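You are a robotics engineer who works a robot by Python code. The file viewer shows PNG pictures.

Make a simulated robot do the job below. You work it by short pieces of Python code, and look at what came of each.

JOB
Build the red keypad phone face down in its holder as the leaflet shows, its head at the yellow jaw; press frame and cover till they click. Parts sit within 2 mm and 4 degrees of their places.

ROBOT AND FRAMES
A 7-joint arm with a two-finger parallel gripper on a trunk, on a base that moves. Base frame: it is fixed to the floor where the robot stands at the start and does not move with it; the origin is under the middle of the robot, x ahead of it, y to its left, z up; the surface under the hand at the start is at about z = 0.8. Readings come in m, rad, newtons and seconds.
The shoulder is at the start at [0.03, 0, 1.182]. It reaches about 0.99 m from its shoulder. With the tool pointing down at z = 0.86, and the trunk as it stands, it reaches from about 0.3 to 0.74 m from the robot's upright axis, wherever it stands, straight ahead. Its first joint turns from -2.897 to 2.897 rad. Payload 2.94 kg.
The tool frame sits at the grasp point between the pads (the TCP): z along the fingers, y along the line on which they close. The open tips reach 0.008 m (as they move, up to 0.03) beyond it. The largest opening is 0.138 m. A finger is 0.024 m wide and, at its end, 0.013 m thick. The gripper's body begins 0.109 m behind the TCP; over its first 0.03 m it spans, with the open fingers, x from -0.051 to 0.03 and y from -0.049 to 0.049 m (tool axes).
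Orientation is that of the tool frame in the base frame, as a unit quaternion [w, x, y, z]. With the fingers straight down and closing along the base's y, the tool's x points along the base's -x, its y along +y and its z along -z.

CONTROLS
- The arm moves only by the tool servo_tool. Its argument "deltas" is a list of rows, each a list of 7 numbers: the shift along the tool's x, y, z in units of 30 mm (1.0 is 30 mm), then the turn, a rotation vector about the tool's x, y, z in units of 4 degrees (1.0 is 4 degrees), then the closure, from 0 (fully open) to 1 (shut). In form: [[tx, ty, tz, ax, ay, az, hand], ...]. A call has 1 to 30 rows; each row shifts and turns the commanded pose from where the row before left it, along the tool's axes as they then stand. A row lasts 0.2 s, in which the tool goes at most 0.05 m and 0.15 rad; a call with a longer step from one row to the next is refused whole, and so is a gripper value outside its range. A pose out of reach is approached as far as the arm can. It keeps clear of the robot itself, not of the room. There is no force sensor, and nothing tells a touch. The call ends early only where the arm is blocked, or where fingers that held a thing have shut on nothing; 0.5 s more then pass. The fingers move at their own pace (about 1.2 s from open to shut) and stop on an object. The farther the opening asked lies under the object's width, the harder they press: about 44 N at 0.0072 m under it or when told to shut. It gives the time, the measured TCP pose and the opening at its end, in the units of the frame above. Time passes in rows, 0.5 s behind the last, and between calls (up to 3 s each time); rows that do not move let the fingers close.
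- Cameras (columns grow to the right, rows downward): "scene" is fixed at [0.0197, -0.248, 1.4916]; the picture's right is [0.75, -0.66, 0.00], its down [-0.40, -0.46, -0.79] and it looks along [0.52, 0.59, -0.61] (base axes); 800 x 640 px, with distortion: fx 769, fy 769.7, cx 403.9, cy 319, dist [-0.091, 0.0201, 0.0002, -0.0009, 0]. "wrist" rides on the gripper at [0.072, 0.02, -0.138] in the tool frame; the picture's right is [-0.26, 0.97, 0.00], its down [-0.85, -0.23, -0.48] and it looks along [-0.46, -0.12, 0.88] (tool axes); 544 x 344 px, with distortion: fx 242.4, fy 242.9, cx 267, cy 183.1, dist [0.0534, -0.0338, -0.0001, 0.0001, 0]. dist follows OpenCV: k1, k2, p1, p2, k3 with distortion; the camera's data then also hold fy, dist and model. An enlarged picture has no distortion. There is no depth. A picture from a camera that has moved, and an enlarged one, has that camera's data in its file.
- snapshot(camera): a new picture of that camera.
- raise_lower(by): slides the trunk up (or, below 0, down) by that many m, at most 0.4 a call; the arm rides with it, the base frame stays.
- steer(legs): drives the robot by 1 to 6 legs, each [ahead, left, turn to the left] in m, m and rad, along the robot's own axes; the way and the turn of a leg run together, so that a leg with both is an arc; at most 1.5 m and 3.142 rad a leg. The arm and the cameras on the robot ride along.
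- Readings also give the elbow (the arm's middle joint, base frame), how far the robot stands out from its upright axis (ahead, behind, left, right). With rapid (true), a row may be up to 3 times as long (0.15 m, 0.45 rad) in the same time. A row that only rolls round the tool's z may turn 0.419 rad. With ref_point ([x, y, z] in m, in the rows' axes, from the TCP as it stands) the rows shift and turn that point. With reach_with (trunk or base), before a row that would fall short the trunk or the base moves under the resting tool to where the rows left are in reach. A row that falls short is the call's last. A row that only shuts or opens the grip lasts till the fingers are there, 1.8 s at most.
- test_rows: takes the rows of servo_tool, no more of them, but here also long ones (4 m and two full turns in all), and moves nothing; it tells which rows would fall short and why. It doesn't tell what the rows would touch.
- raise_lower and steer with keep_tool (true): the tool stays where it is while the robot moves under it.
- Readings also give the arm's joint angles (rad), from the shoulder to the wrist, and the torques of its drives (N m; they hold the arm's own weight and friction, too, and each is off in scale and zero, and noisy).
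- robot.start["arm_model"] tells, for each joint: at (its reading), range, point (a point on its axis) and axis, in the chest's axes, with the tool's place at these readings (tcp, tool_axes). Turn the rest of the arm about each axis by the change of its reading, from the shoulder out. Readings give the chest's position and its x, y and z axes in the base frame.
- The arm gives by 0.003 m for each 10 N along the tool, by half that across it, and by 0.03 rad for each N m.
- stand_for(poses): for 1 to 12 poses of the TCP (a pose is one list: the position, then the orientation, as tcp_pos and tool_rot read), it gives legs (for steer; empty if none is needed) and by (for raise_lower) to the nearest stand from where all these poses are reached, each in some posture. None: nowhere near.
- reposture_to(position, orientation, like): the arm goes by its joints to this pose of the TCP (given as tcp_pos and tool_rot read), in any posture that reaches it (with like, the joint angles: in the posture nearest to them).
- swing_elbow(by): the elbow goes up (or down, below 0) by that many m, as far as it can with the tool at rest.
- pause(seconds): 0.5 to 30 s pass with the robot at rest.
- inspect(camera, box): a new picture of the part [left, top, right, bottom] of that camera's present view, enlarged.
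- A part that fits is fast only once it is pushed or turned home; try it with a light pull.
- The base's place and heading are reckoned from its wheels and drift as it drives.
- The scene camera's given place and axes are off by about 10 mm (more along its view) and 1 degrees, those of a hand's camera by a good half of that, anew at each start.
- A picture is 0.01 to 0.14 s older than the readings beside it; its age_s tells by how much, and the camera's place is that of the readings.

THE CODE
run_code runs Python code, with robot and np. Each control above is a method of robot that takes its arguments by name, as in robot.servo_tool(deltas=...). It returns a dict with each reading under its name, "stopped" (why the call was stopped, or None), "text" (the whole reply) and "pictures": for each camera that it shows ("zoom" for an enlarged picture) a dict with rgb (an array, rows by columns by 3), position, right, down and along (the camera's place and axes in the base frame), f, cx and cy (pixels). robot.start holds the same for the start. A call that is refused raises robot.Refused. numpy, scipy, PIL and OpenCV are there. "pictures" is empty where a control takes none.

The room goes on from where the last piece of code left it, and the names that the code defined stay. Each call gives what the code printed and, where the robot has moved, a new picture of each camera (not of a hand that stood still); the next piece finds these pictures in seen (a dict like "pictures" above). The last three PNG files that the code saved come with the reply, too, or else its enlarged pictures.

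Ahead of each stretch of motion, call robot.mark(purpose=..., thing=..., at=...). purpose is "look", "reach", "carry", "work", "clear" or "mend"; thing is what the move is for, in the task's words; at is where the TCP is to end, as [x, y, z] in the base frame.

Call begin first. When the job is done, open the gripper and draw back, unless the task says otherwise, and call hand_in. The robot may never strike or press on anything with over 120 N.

Request:
begin()

```text
The code runs in /workdir/runs/start0.
time: 0.0
tcp_pos: [0.4199, 0.1005, 1.1106]
tool_rot: [-0.001, -0.001, 1.0, 0.0]
gripper_width: 0.1381
joint angles: [-0.318, 0.147, -0.073, 1.969, 0.012, 1.028, 0.239]
joint torques: [-0.25, -12.06, -0.65, -8.04, -0.14, -0.02, -0.1]
elbow: [0.1131, 0.0242, 1.5323]
trunk travel left (down, up): [-0.402, 0.051]
robot x, y, heading: [0.002, 0.0011, -0.001]
stands out: [0.472, 0.283, 0.283, 0.283]
chest position: [-0.0001, -0.0002, 1.1822]
chest axes: [[1.0, 0.0, 0.0], [0.0, 1.0, 0.0], [0.0, 0.0, 1.0]]
at 0 s; pictures: scene, wrist
```

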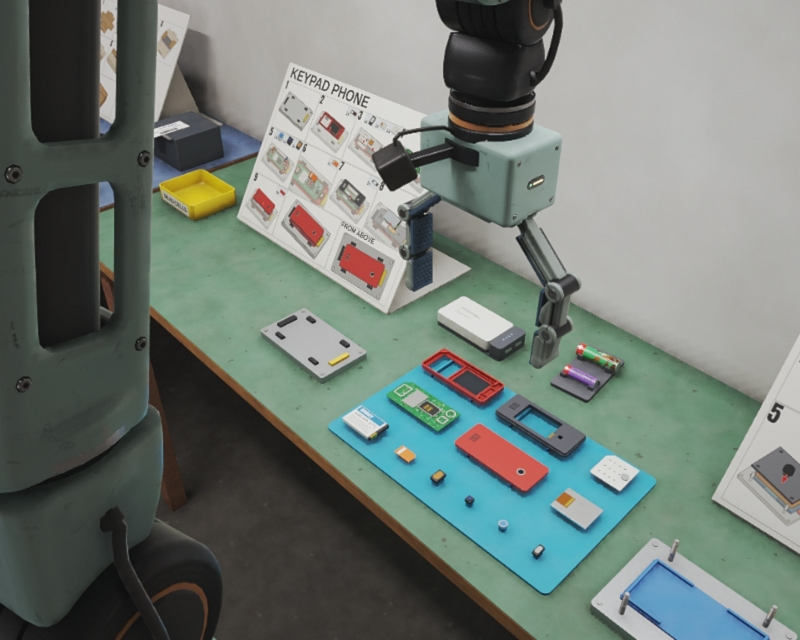

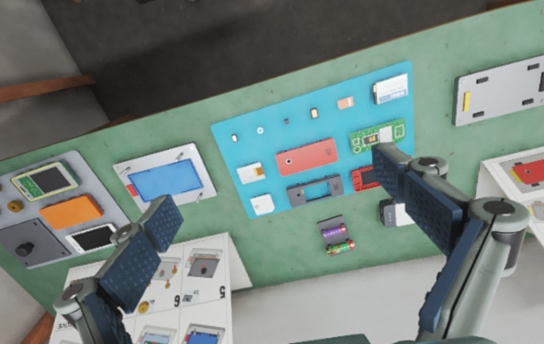

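```python
from PIL import Image
import cv2
print(robot.start.keys())
print(robot.start['arm_model'])
for k,v in robot.start['pictures'].items():
    print(k,{a:b for a,b in v.items() if a!='rgb'})
def zoom(cam,box,name=None):
    r=robot.inspect(camera=cam,box=box)
    p=r['pictures']['zoom']
    if name: Image.fromarray(p['rgb']).save(name)
    return p
z=zoom('scene',[230,55,450,320],'leaf.png'); print(z['rgb'].shape,{a:b for a,b in z.items() if a!='rgb'})
z=zoom('scene',[320,330,670,600],'parts.png')
z=zoom('scene',[250,290,380,394],'holder.png')
```

```text
dict_keys(['stopped', 'text', 'time', 'tcp_pos', 'tool_rot', 'gripper_width', 'joint angles', 'joint torques', 'elbow', 'trunk travel left (down, up)', 'robot x, y, heading', 'stands out', 'chest position', 'chest axes', 'pictures', 'arm_model'])
{'at': [-0.31817, 0.14591, -0.07365, 1.96891, 0.01292, 1.0273, 0.23859], 'range': [[-2.86234, 2.86234], [-1.46608, 2.05949], [-2.56563, 2.56563], [0.03491, 2.56563], [-2.86234, 2.86234], [-2.00713, 2.00713], [-3.00197, 3.00197]], 'point': [[0.03, 0.0, -0.14], [0.03, 0.0, 0.0], [0.0449, 0.0049, 0.1069], [0.1125, 0.0245, 0.3512], [0.2228, 0.0518, 0.3226], [0.4207, 0.1, 0.1995], [0.4207, 0.1, 0.1295]], 'axis': [[0.0, 0.0, -1.0], [-0.3129, 0.9498, 0.0], [0.138, 0.0455, 0.9894], [-0.2429, 0.97, -0.0107], [0.8316, 0.2025, -0.5171], [-0.2364, 0.9717, 0.0003], [-0.0001, 0.0003, -1.0]], 'slides': [False, False, False, False, False, False, False], 'tcp': [0.4207, 0.1001, -0.0725], 'tool_axes': [[-1.0, -0.0001, 0.0001], [-0.0001, 1.0, 0.0003], [-0.0001, 0.0003, -1.0]]}
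scene {'position': array([ 0.0197, -0.248 ,  1.4916]), 'right': array([ 0.7511, -0.6602,  0.    ]), 'down': array([-0.4032, -0.4587, -0.7919]), 'along': array([ 0.5228,  0.5948, -0.6107]), 'f': 769.0, 'cx': 403.9, 'cy': 319.0, 'fy': 769.7, 'dist': array([-0.091 ,  0.0201,  0.0002, -0.0009,  0.    ]), 'model': 'radial', 'age_s': 0.111}
wrist {'position': array([0.3494, 0.1215, 1.2481]), 'right': array([ 2.626e-01,  9.649e-01, -3.000e-04]), 'down': array([ 0.8491, -0.2309,  0.4751]), 'along': array([ 0.4584, -0.125 , -0.88  ]), 'f': 242.4, 'cx': 267.0, 'cy': 183.1, 'fy': 242.9, 'dist': array([ 0.0534, -0.0338, -0.0001,  0.0001,  0.    ]), 'model': 'radial', 'age_s': 0.048}
(640, 800, 3) {'position': array([ 0.0197, -0.248 ,  1.4916]), 'right': array([ 0.7511, -0.6602,  0.    ]), 'down': array([-0.4032, -0.4587, -0.7919]), 'along': array([ 0.5228,  0.5948, -0.6107]), 'f': 1831.0, 'cx': 554.3, 'cy': 637.5, 'age_s': 0.111}
at 0 s; pictures: leaf.png, parts.png, holder.png
```

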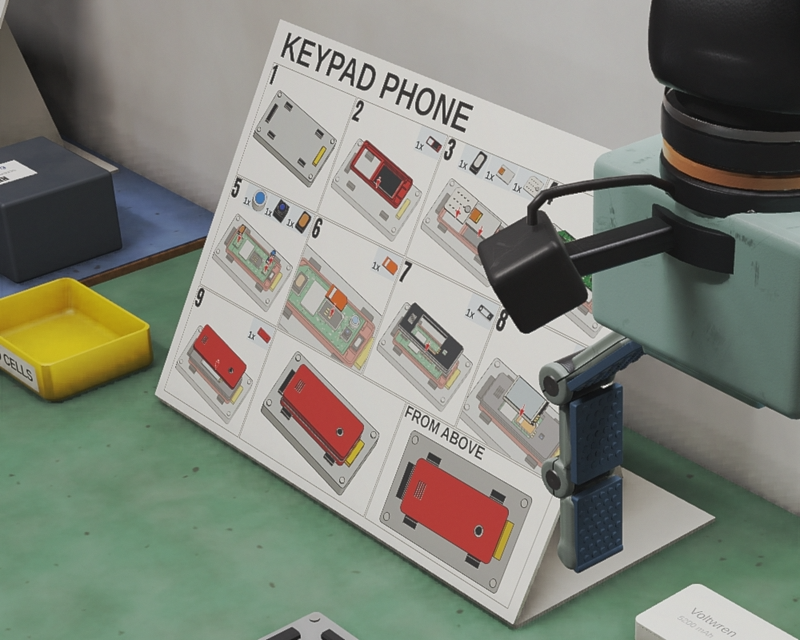

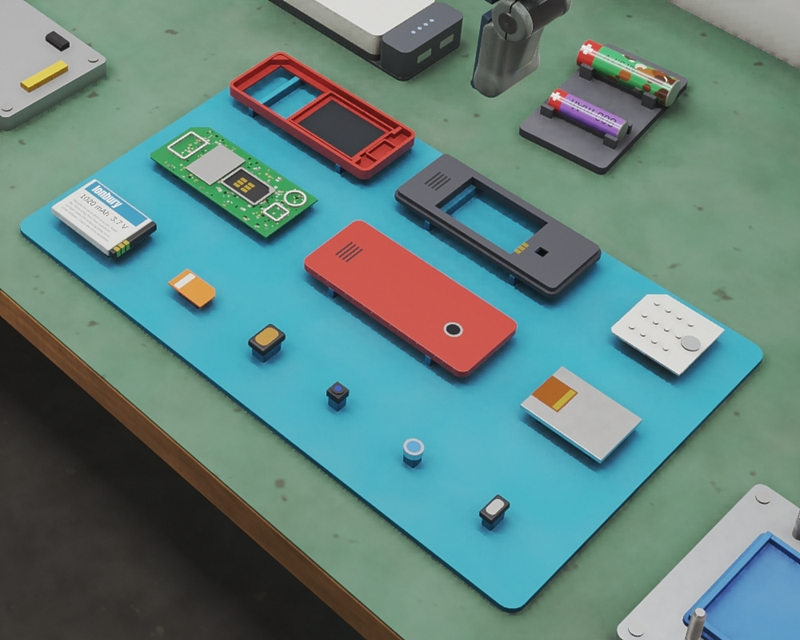

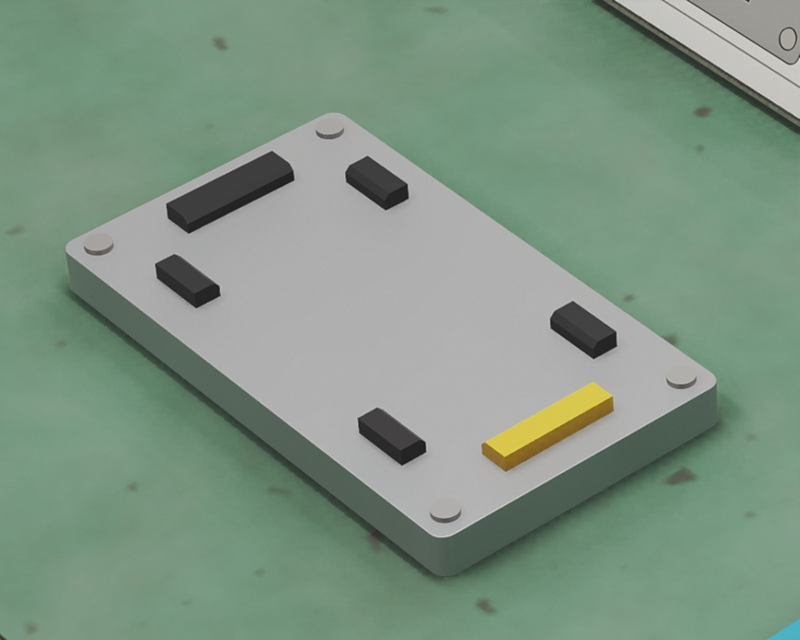

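```python
z=zoom('scene',[265,75,375,163],'l1.png'); print({a:b for a,b in z.items() if a!='rgb'})
z=zoom('scene',[335,95,425,170],'l2.png'); print({a:b for a,b in z.items() if a!='rgb'})
z=zoom('scene',[255,120,345,210],'l3.png')
```

```text
{'position': array([ 0.0197, -0.248 ,  1.4916]), 'right': array([ 0.7511, -0.6602,  0.    ]), 'down': array([-0.4032, -0.4587, -0.7919]), 'along': array([ 0.5228,  0.5948, -0.6107]), 'f': 5451.9, 'cx': 1000.5, 'cy': 1749.2, 'age_s': 0.111}
{'position': array([ 0.0197, -0.248 ,  1.4916]), 'right': array([ 0.7511, -0.6602,  0.    ]), 'down': array([-0.4032, -0.4587, -0.7919]), 'along': array([ 0.5228,  0.5948, -0.6107]), 'f': 6450.9, 'cx': 601.6, 'cy': 1893.0, 'age_s': 0.111}
at 0 s; pictures: l1.png, l2.png, l3.png
```

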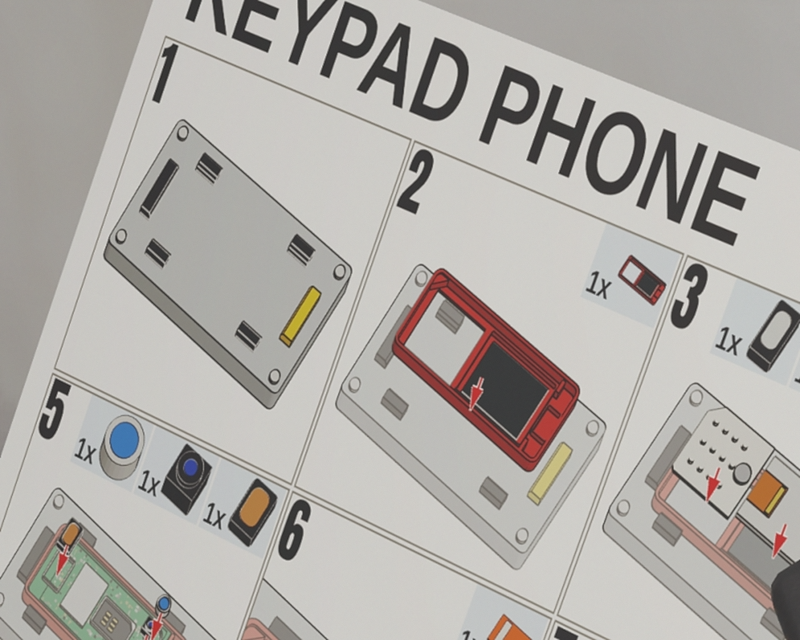

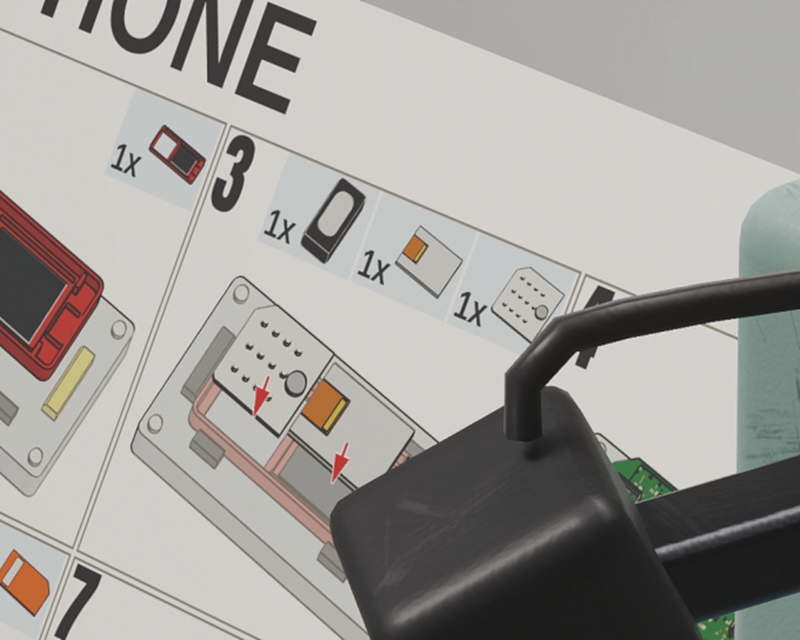

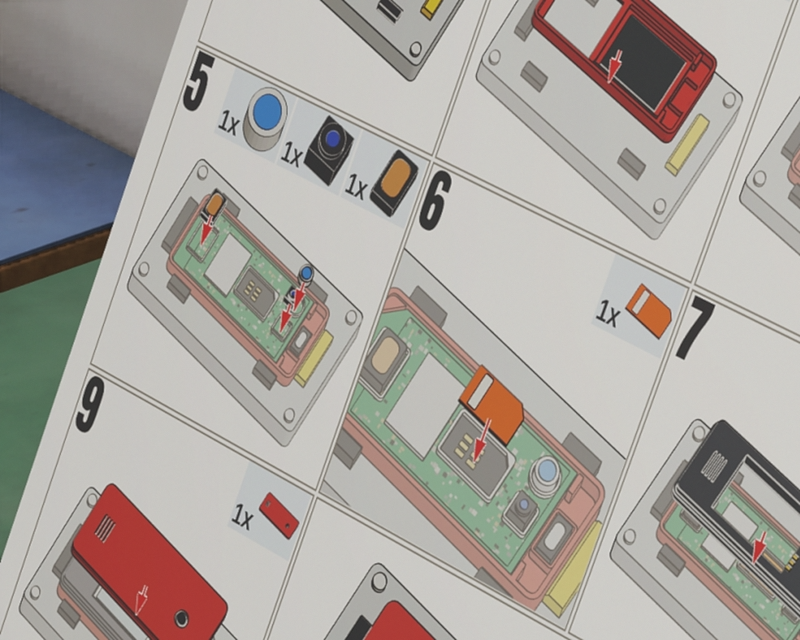

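```python
z=zoom('scene',[325,160,420,245],'l1.png'); print({a:b for a,b in z.items() if a!='rgb'})
z=zoom('scene',[240,170,340,260],'l2.png'); print({a:b for a,b in z.items() if a!='rgb'})
z=zoom('scene',[320,215,410,310],'l3.png')
```

```text
{'position': array([ 0.0197, -0.248 ,  1.4916]), 'right': array([ 0.7511, -0.6602,  0.    ]), 'down': array([-0.4032, -0.4587, -0.7919]), 'along': array([ 0.5228,  0.5948, -0.6107]), 'f': 5752.5, 'cx': 635.8, 'cy': 1193.6, 'age_s': 0.111}
{'position': array([ 0.0197, -0.248 ,  1.4916]), 'right': array([ 0.7511, -0.6602,  0.    ]), 'down': array([-0.4032, -0.4587, -0.7919]), 'along': array([ 0.5228,  0.5948, -0.6107]), 'f': 5411.5, 'cx': 1205.8, 'cy': 1055.3, 'age_s': 0.111}
at 0 s; pictures: l1.png, l2.png, l3.png
```

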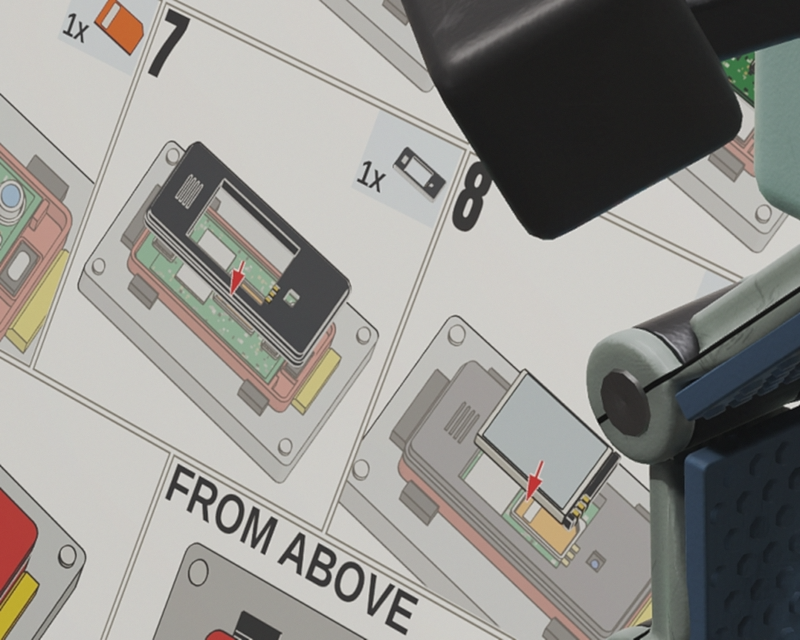

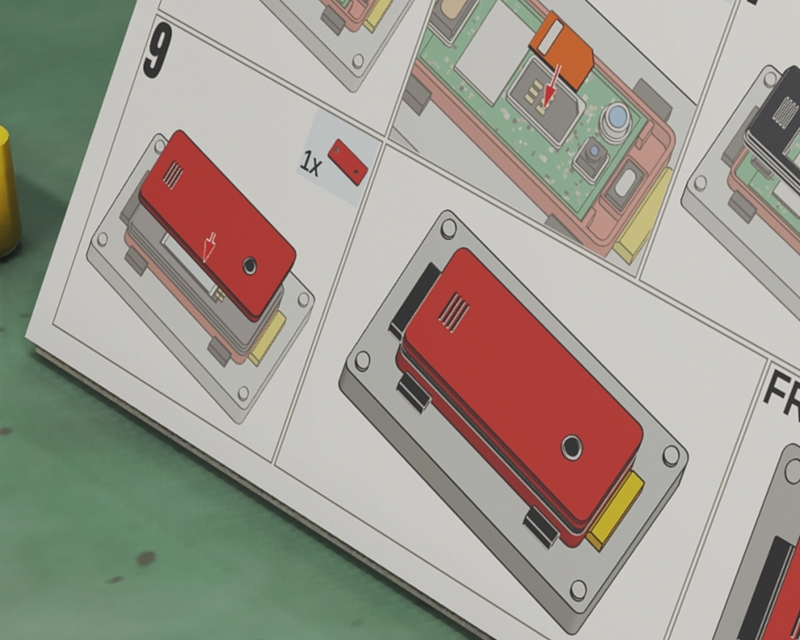

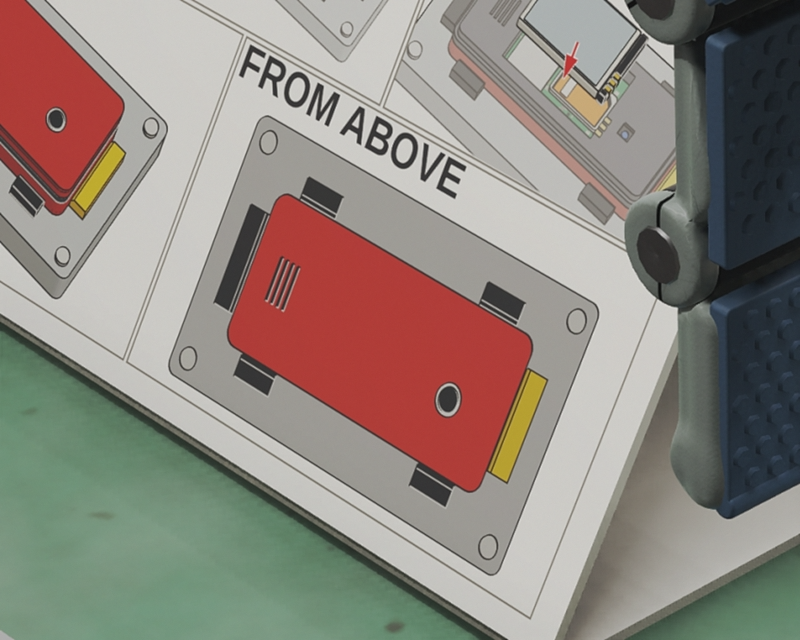

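```python
Z={}
Z['front']=zoom('scene',[410,335,520,423],'p1.png')
Z['board']=zoom('scene',[370,365,480,453],'p2.png')
Z['frame']=zoom('scene',[485,380,595,468],'p3.png')
```

```text
at 0 s; pictures: p1.png, p2.png, p3.png
```

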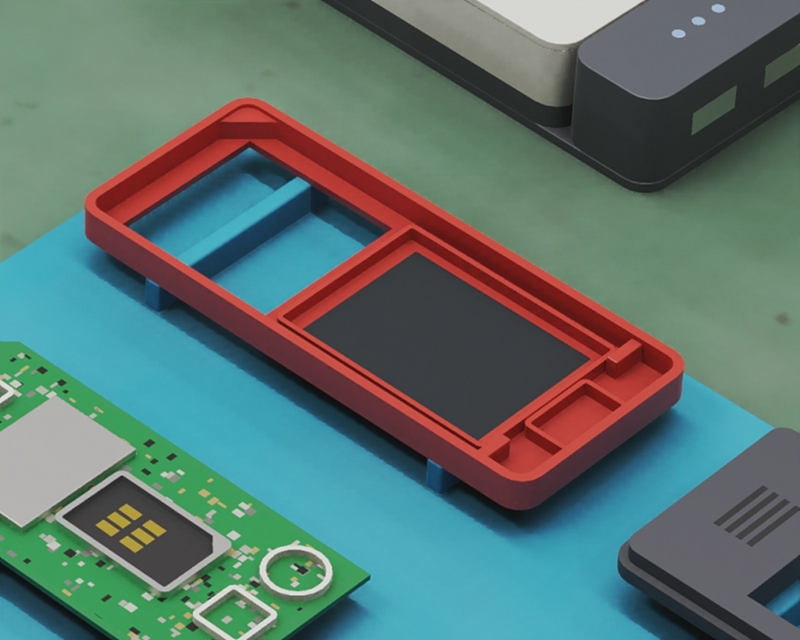

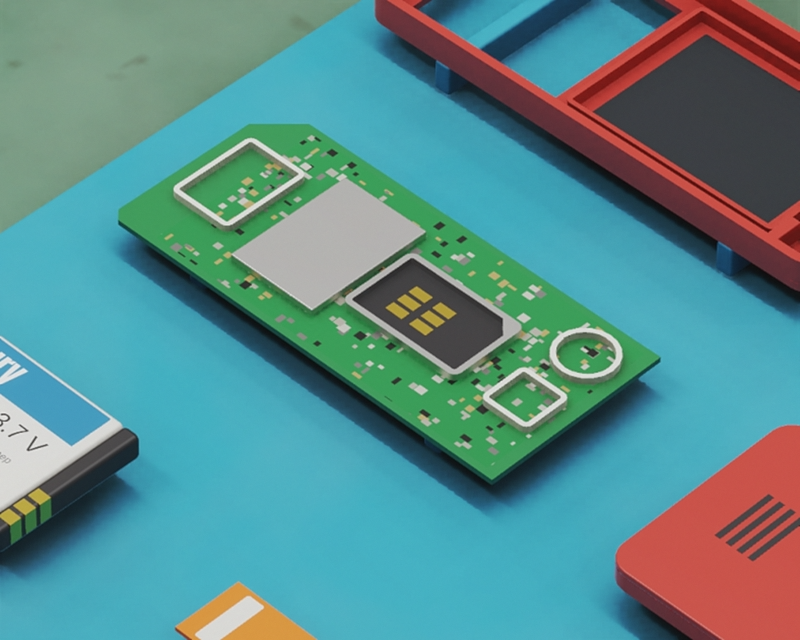

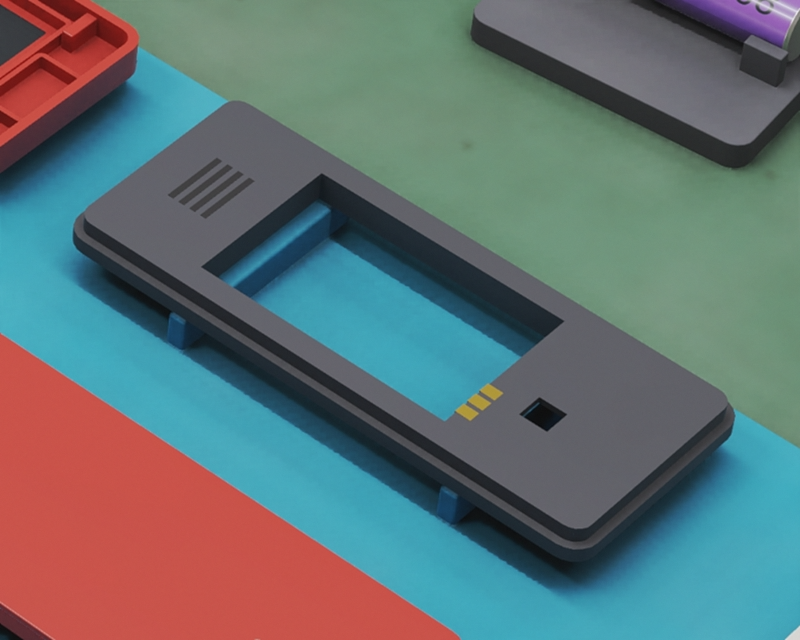

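```python
Z['batt']=zoom('scene',[330,390,440,478],'p1.png')
Z['small']=zoom('scene',[420,460,555,568],'p2.png')
Z['lcd']=zoom('scene',[540,445,650,533],'p3.png')
Z['cover']=zoom('scene',[445,412,555,500])
Z['holder']=zoom('scene',[250,290,380,394])
```

```text
at 0 s; pictures: p1.png, p2.png, p3.png
```

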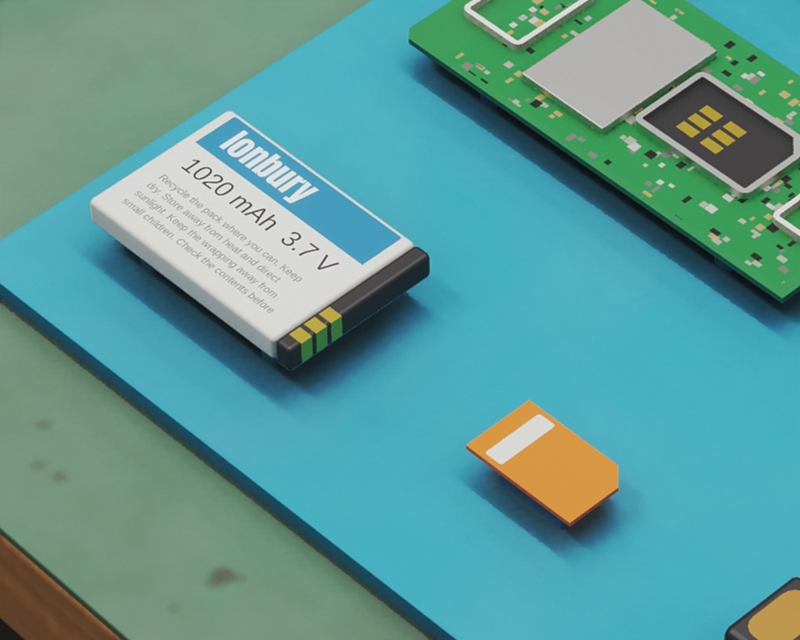

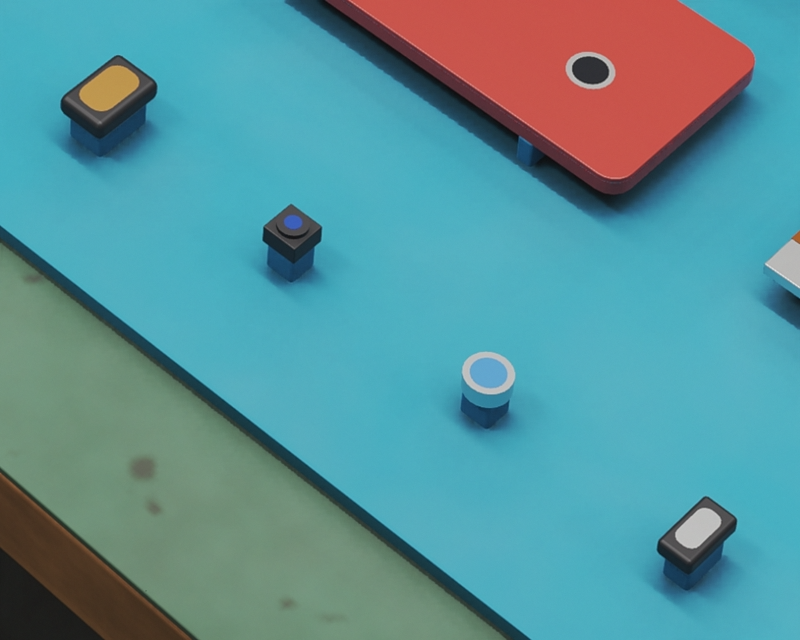

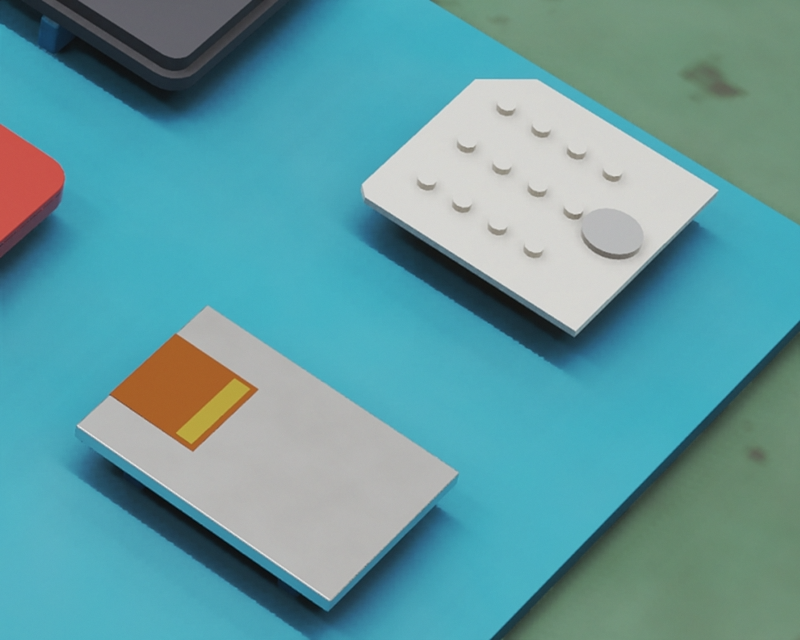

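```python
from scipy.spatial.transform import Rotation as Rot
from scipy.optimize import least_squares
np.set_printoptions(precision=4,suppress=True,linewidth=150)
def camR(p):
    R=np.array([p['right'],p['down'],p['along']]).T
    u,s,vt=np.linalg.svd(R); return u@vt
def ray0(p,uv):
    d=np.array([(uv[0]-p['cx'])/p['f'],(uv[1]-p['cy'])/p['f'],1.]); return np.array(p['position']),camR(p)@d
def bp0(p,uv,z):
    o,d=ray0(p,uv); return o+d*(z-o[2])/d[2]
for n,pts,z in [('holder',[(330,125),(98,243),(445,509),(681,375)],0.812),('front',[(245,95),(80,205),(523,487),(690,362)],0.818),('board',[(119,218),(493,480),(661,358)],0.812),('small',[(109,88),(292,222),(488,372),(697,527)],0.814),('lcd',[(208,306),(77,428),(330,601),(459,473),(576,331),(718,190)],0.812),('batt',[(529,400),(467,445),(569,523)],0.81)]:
    print(n); 
    for uv in pts: print('  ',bp0(Z[n],uv,z))
W0={}
W0['a']=zoom('wrist',[215,95,335,171],'p1.png'); print(W0['a']['rgb'].shape,{a:b for a,b in W0['a'].items() if a!='rgb'})
W0['b']=zoom('wrist',[325,65,445,160],'p2.png')
W0['c']=zoom('wrist',[440,50,544,135],'p3.png')
```

```text
holder
   [0.5043 0.5273 0.812 ]
   [0.4374 0.5255 0.812 ]
   [0.4425 0.3975 0.812 ]
   [0.5092 0.399  0.812 ]
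front
   [0.5943 0.3231 0.818 ]
   [0.5496 0.3202 0.818 ]
   [0.5571 0.2142 0.818 ]
   [0.6026 0.2169 0.818 ]
board
   [0.479  0.3087 0.812 ]
   [0.4849 0.2185 0.812 ]
   [0.5265 0.2204 0.812 ]
small
   [0.4361 0.1663 0.814 ]
   [0.4396 0.1189 0.814 ]
   [0.442  0.0702 0.814 ]
   [0.4452 0.0224 0.814 ]
lcd
   [0.5353 0.0551 0.812 ]
   [0.5009 0.0532 0.812 ]
   [0.5044 0.0067 0.812 ]
   [0.5386 0.0085 0.812 ]
   [0.5753 0.0133 0.812 ]
   [0.6169 0.0155 0.812 ]
batt
   [0.4388 0.2307 0.81  ]
   [0.4245 0.2299 0.81  ]
   [0.4259 0.2063 0.81  ]
(346, 544, 3) {'position': array([0.3494, 0.1215, 1.2481]), 'right': array([ 0.2626,  0.9649, -0.0003]), 'down': array([ 0.8491, -0.2309,  0.4751]), 'along': array([ 0.4584, -0.125 , -0.88  ]), 'f': 1102.3, 'cx': 235.8, 'cy': 398.8, 'age_s': 0.048}
at 0 s; pictures: p1.png, p2.png, p3.png
```

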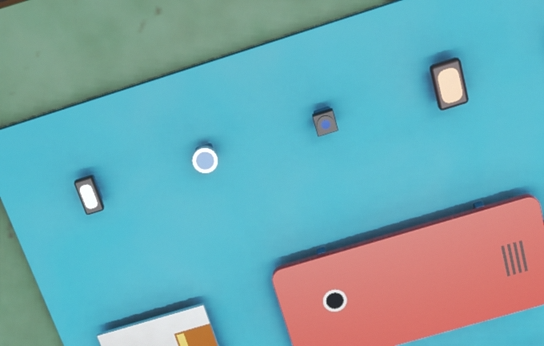

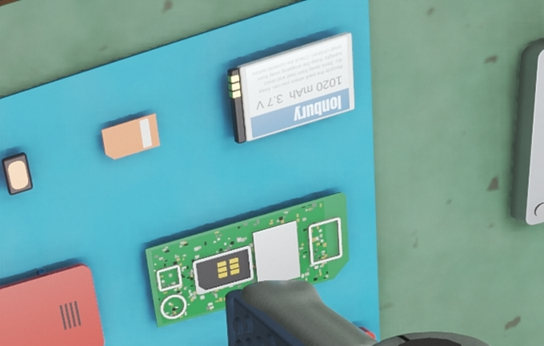

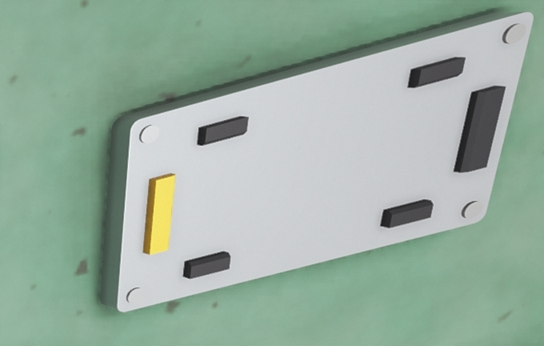

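```python
import time, pickle
def mosaic(cam,box,zf=6.0):
    W,H,f0=(800,640,769.) if cam=='scene' else (544,344,242.4)
    tw,th=W/zf,H/zf
    nx=max(1,int(np.ceil((box[2]-box[0]-tw)/(tw*0.9)-1e-6))+1); ny=max(1,int(np.ceil((box[3]-box[1]-th)/(th*0.9)-1e-6))+1)
    xs=np.linspace(box[0],box[2]-tw,nx) if nx>1 else [(box[0]+box[2]-tw)/2]
    ys=np.linspace(box[1],box[3]-th,ny) if ny>1 else [(box[1]+box[3]-th)/2]
    T=[]
    for y in ys:
        for x in xs:
            x=min(max(x,0),W-tw); y=min(max(y,0),H-th)
            T.append(zoom(cam,[int(round(x)),int(round(y)),min(W,int(round(x+tw))),min(H,int(round(y+th)))]))
    F=f0*zf
    u0=min(-t['cx']/t['f'] for t in T); u1=max((t['rgb'].shape[1]-t['cx'])/t['f'] for t in T)
    v0=min(-t['cy']/t['f'] for t in T); v1=max((t['rgb'].shape[0]-t['cy'])/t['f'] for t in T)
    cx,cy=-u0*F,-v0*F; w,h=int((u1-u0)*F),int((v1-v0)*F)
    acc=np.zeros((h,w,3),np.float32); ws=np.zeros((h,w),np.float32)
    for t in T:
        s=F/t['f']; M=np.array([[s,0,cx-s*t['cx']],[0,s,cy-s*t['cy']]])
        hh,ww=t['rgb'].shape[:2]
        wt=np.minimum.outer(np.minimum(np.arange(hh),np.arange(hh)[::-1]),np.minimum(np.arange(ww),np.arange(ww)[::-1])).astype(np.float32)
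        wt=np.clip(wt-1,0,40)
        a=cv2.warpAffine(t['rgb'].astype(np.float32),M,(w,h),flags=cv2.INTER_CUBIC,borderMode=cv2.BORDER_REPLICATE); b=cv2.warpAffine(wt,M,(w,h))
        acc+=a*b[...,None]; ws+=b
    img=np.clip(acc/np.maximum(ws,1e-6)[...,None],0,255).astype(np.uint8)
    t=T[0]
    return dict(cam=cam,rgb=img,valid=ws>0,f=F,cx=cx,cy=cy,position=np.array(t['position']),right=t['right'],down=t['down'],along=t['along'],n=len(T))
t=time.time()
S0=mosaic('scene',[215,255,690,610]); print(S0['rgb'].shape,S0['n'],time.time()-t)
t=time.time()
WM0=mosaic('wrist',[200,20,544,265],5); print(WM0['rgb'].shape,WM0['n'],time.time()-t)
Image.fromarray(S0['rgb']).resize((1200,int(1200*S0['rgb'].shape[0]/S0['rgb'].shape[1]))).save('p1.png')
Image.fromarray(WM0['rgb']).resize((1200,int(1200*WM0['rgb'].shape[0]/WM0['rgb'].shape[1]))).save('p2.png')
r=robot.snapshot(camera='wrist'); print(r['text'])
```

```text
(2181, 2929, 3) 16 24.619886875152588
(1235, 1736, 3) 16 9.047906398773193
taken
at 0 s; pictures: p1.png, p2.png
```

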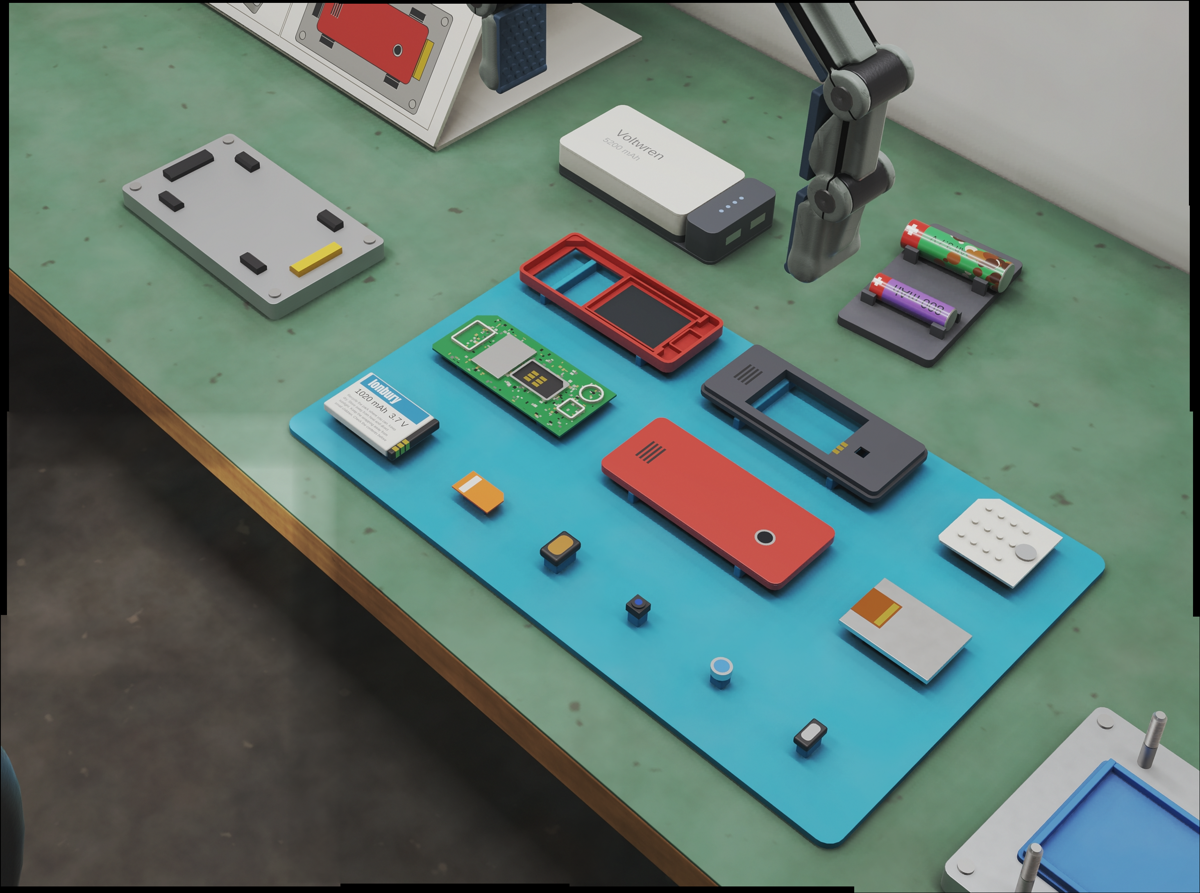

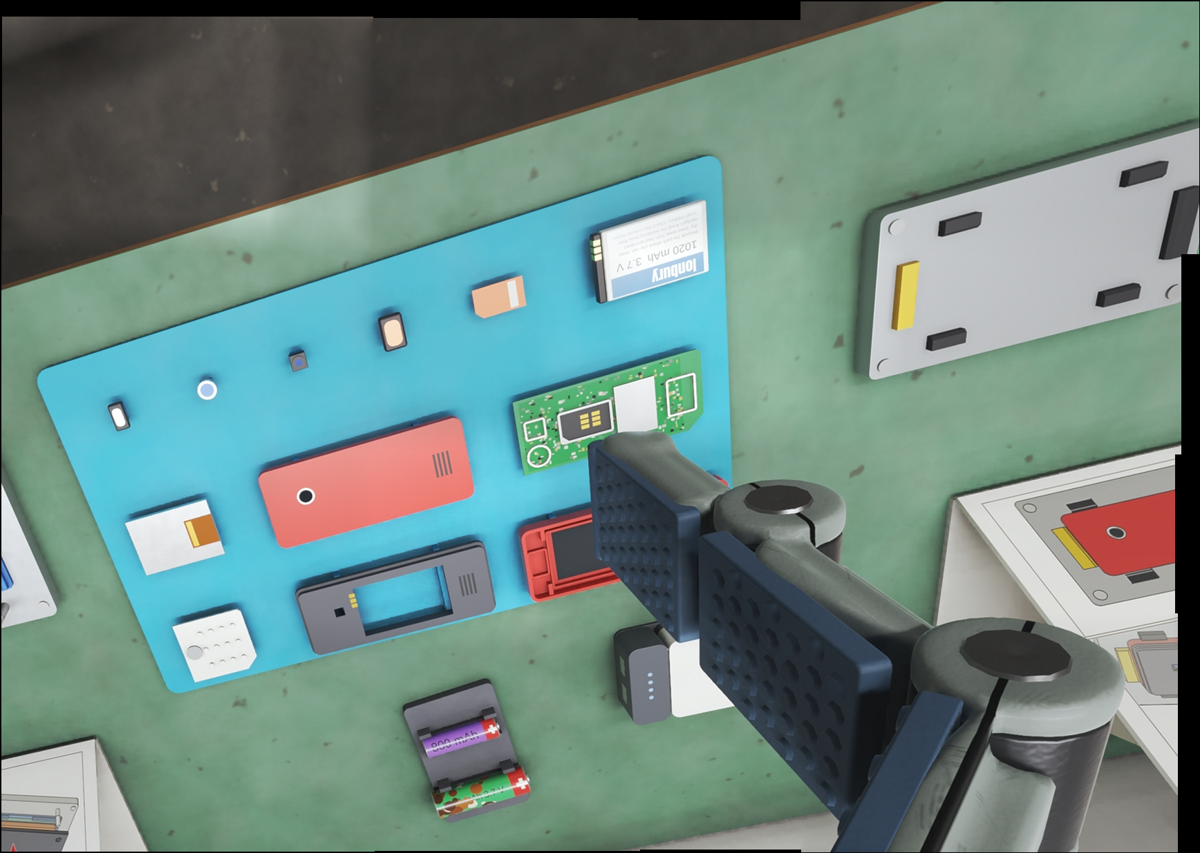

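```python
F0={}
F0['sL']=zoom('scene',[360,205,493,312]); F0['sR']=zoom('scene',[485,275,618,382])
F0['wL']=zoom('wrist',[355,135,446,192+8]); F0['wR']=zoom('wrist',[115,190,215,255])
def hcat(ims):
    h=max(i.shape[0] for i in ims); return np.hstack([np.pad(i,((0,h-i.shape[0]),(0,0),(0,0))) for i in ims])
def save(im,n): Image.fromarray(im).save(n)
save(F0['sL']['rgb'],'p1.png'); save(F0['sR']['rgb'],'p2.png'); save(hcat([F0['wL']['rgb'],F0['wR']['rgb']]),'p3.png')
SG0=mosaic('scene',[360,70,600,380])
def und(p,uv):
    K=np.array([[p['f'],0,p['cx']],[0,p['fy'],p['cy']],[0,0,1]])
    q=cv2.undistortPoints(np.array([[uv]],float),K,np.array(p['dist']))[0,0]; return (q[0]*p['f']+p['cx'],q[1]*p['f']+p['cy'])
ps=robot.start['pictures']['scene']
for uv in [(238,218),(389,313),(470,268),(438,325),(500,362)]: print(uv,bp0(ps,und(ps,uv),0.8))
```

```text
(238, 218) [0.5841 0.8429 0.8   ]
(389, 313) [0.6047 0.4512 0.8   ]
(470, 268) [0.7807 0.4563 0.8   ]
(438, 325) [0.6397 0.382  0.8   ]
(500, 362) [0.6472 0.2656 0.8   ]
at 0 s; pictures: p1.png, p2.png, p3.png
```

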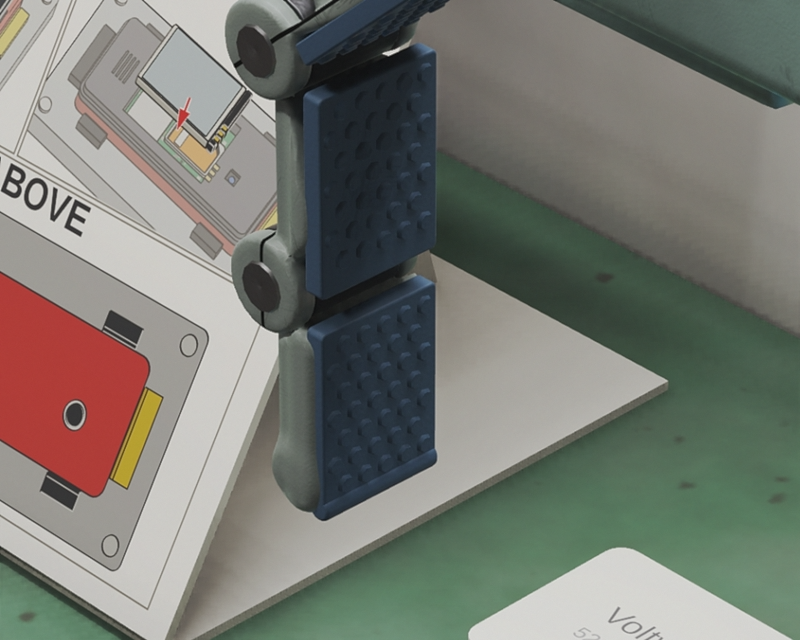

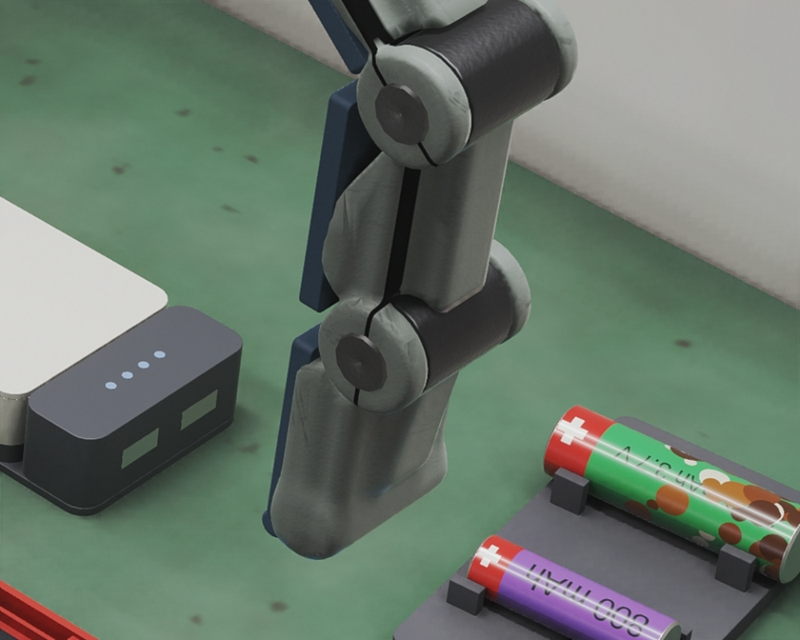

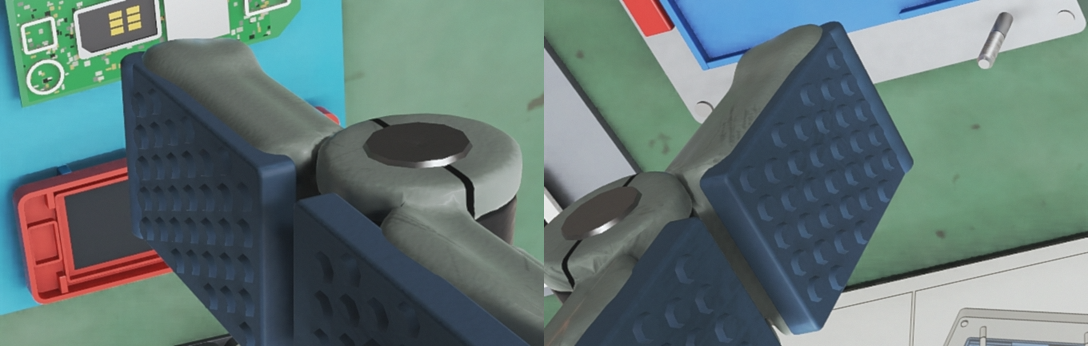

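```python
RB=np.array([[0,1,0],[1,0,0],[0,0,-1.]]).T
def Rz(d): return Rot.from_euler('z',d,degrees=True).as_matrix()
def Ry_(psi): return Rz(psi)@RB
def q2R(q): return Rot.from_quat([q[1],q[2],q[3],q[0]]).as_matrix()
CMD=dict(p=np.array([0.42,0.10,1.11]),R=Ry_(90),g=0.0)
LAST=robot.start; LOG=[]
def w2g(w): return float(np.clip(1-w/0.138,0,1))
def rows_from(poses):
    p,R=CMD['p'].copy(),CMD['R'].copy(); rows=[]
    for (q,Q,g) in poses:
        rows.append([*(R.T@(q-p)/0.03),*(np.degrees(Rot.from_matrix(R.T@Q).as_rotvec())/4),g]); p,R=q,Q
    return [[float(x) for x in r] for r in rows]
def report(r):
    Rm=q2R(r['tool_rot']); e=np.degrees(Rot.from_matrix(Rm@CMD['R'].T).as_rotvec())
    print('t',r['time'],'stopped',r['stopped'],'tcp',np.array(r['tcp_pos']),'meas-cmd mm',((np.array(r['tcp_pos'])-CMD['p'])*1000).round(2),'rot err deg',e.round(2),'w',r['gripper_width'])
def run(poses):
    global LAST
    rows=rows_from(poses); assert len(rows)<=30,len(rows)
    r=robot.servo_tool(deltas=rows)
    CMD.update(p=np.array(poses[-1][0],float),R=poses[-1][1].copy(),g=poses[-1][2]); LAST=r
    LOG.append(dict(cmd={k:(v.copy() if hasattr(v,'copy') else v) for k,v in CMD.items()},r={k:v for k,v in r.items() if k!='pictures'}))
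    report(r); return r
def line(p,R=None,g=None,n=None,step=0.03,ease=True):
    p=np.array(p,float); R=CMD['R'] if R is None else R; g=CMD['g'] if g is None else g
    rv=Rot.from_matrix(R@CMD['R'].T).as_rotvec()
    if n is None: n=int(max(1,np.ceil(max(np.linalg.norm(p-CMD['p'])/step,np.linalg.norm(rv)/0.09))))
    out=[]
    for i in range(1,n+1):
        s=i/n
        if ease: s=s*s*(3-2*s)
        out.append((CMD['p']+s*(p-CMD['p']),Rot.from_rotvec(s*rv).as_matrix()@CMD['R'],g))
    return out
V={}  # views
def addview(name,m):
    m['tcp']=np.array(LAST['tcp_pos']); m['q']=np.array(LAST['tool_rot']); m['w']=LAST['gripper_width']; m['cmd']=(CMD['p'].copy(),CMD['R'].copy()); m['stop']=len(LOG); m['name']=name; V[name]=m; return m
addview('s0',S0); addview('sg0',SG0)
addview('w0',mosaic('wrist',[40,20,544,330],5))
print(robot.test_rows(deltas=rows_from([(np.array([0.576,0.269,0.84]),Ry_(4),0.5),(np.array([0.473,0.51,0.84]),Ry_(2),0.5),(np.array([0.445,0.022,0.84]),Ry_(3),0.5),(np.array([0.6,0.03,0.84]),Ry_(3),0.5)]))['text'])
robot.mark(purpose='reach',thing='red front shell',at=[0.576,0.269,0.84])
r=run(line([0.50,0.19,1.035],Ry_(46),w2g(0.10)))
print(r['text'])
addview('w1',mosaic('wrist',[0,0,544,344],5))
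```

```text
every row is in reach
t 2.3 stopped None tcp [0.5007 0.1902 1.0334] meas-cmd mm [ 0.7  0.2 -1.6] rot err deg [ 0.21 -0.09 -0.31] w 0.0999
time: 2.3
tcp_pos: [0.5007, 0.1902, 1.0334]
tool_rot: [0.0, 0.377, 0.926, 0.002]
gripper_width: 0.0999
joint angles: [-0.49, 0.506, -0.143, 1.691, 0.089, 0.949, 1.084]
joint torques: [0.34, -18.03, -1.17, -8.19, -0.12, 0.05, -0.15]
elbow: [0.2138, 0.0911, 1.4811]
joints allow a turn about the tool's z of: [2.618, -4.887]
trunk travel left (down, up): [-0.402, 0.051]
robot x, y, heading: [0.002, 0.0011, -0.001]
stands out: [0.557, 0.283, 0.283, 0.283]
chest position: [-0.0004, -0.0003, 1.1822]
chest axes: [[1.0, 0.0, 0.0003], [0.0, 1.0, 0.0], [-0.0003, 0.0, 1.0]]
at 2 s; pictures: scene, wrist, 132_zoom.png, 133_zoom.png, 134_zoom.png
```

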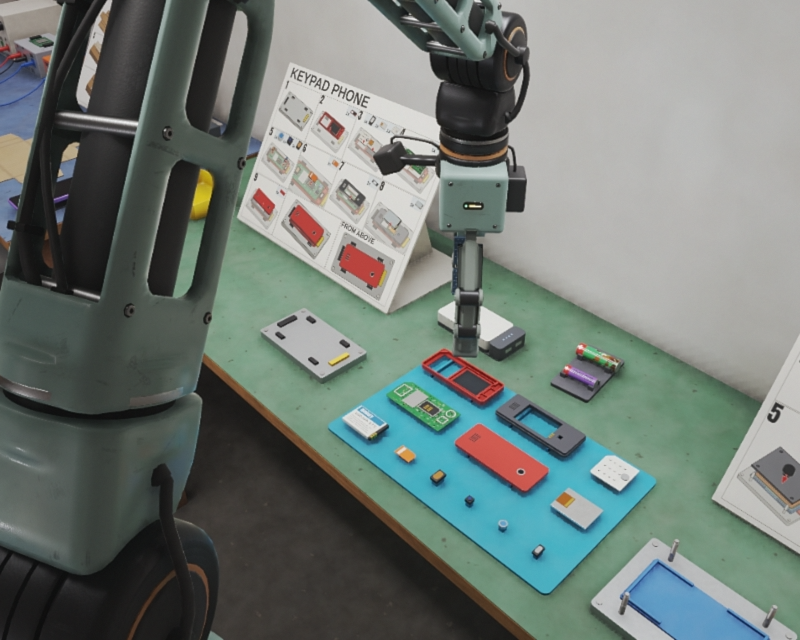

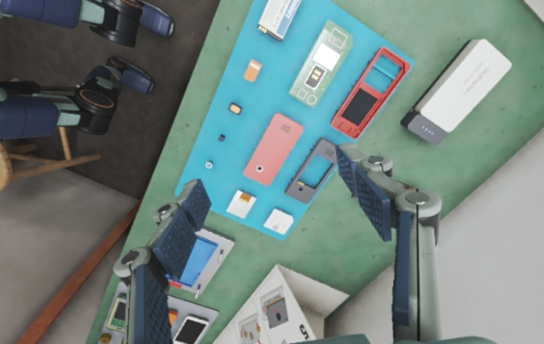

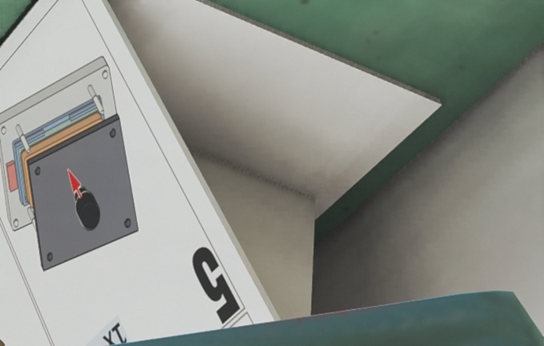

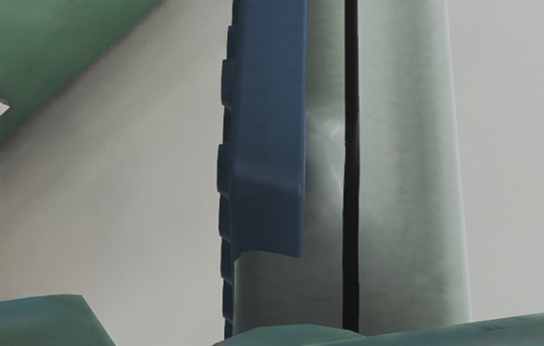

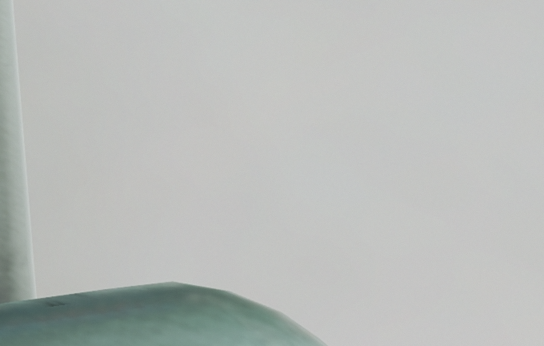

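```python
addview('sg1',mosaic('scene',[405,160,535,365]))
zl=zoom('scene',[350,175,440,255],'p1.png')
r=run(line([0.572,0.265,0.94],Ry_(4),w2g(0.062)))
addview('w2',mosaic('wrist',[0,0,544,344],5))
addview('sg2',mosaic('scene',[400,160,540,365]))
def small(im,w=1100): return cv2.resize(im,(w,int(w*im.shape[0]/im.shape[1])),interpolation=cv2.INTER_AREA)
save(small(V['w2']['rgb'],1400),'p2.png')
zl=zoom('scene',[345,105,450,195],'p3.png')
```

```text
t 4.6 stopped None tcp [0.5734 0.2638 0.9402] meas-cmd mm [ 1.4 -1.2  0.2] rot err deg [-0.08  0.08 -0.03] w 0.062
at 5 s; pictures: scene, wrist, p1.png, p2.png, p3.png
```

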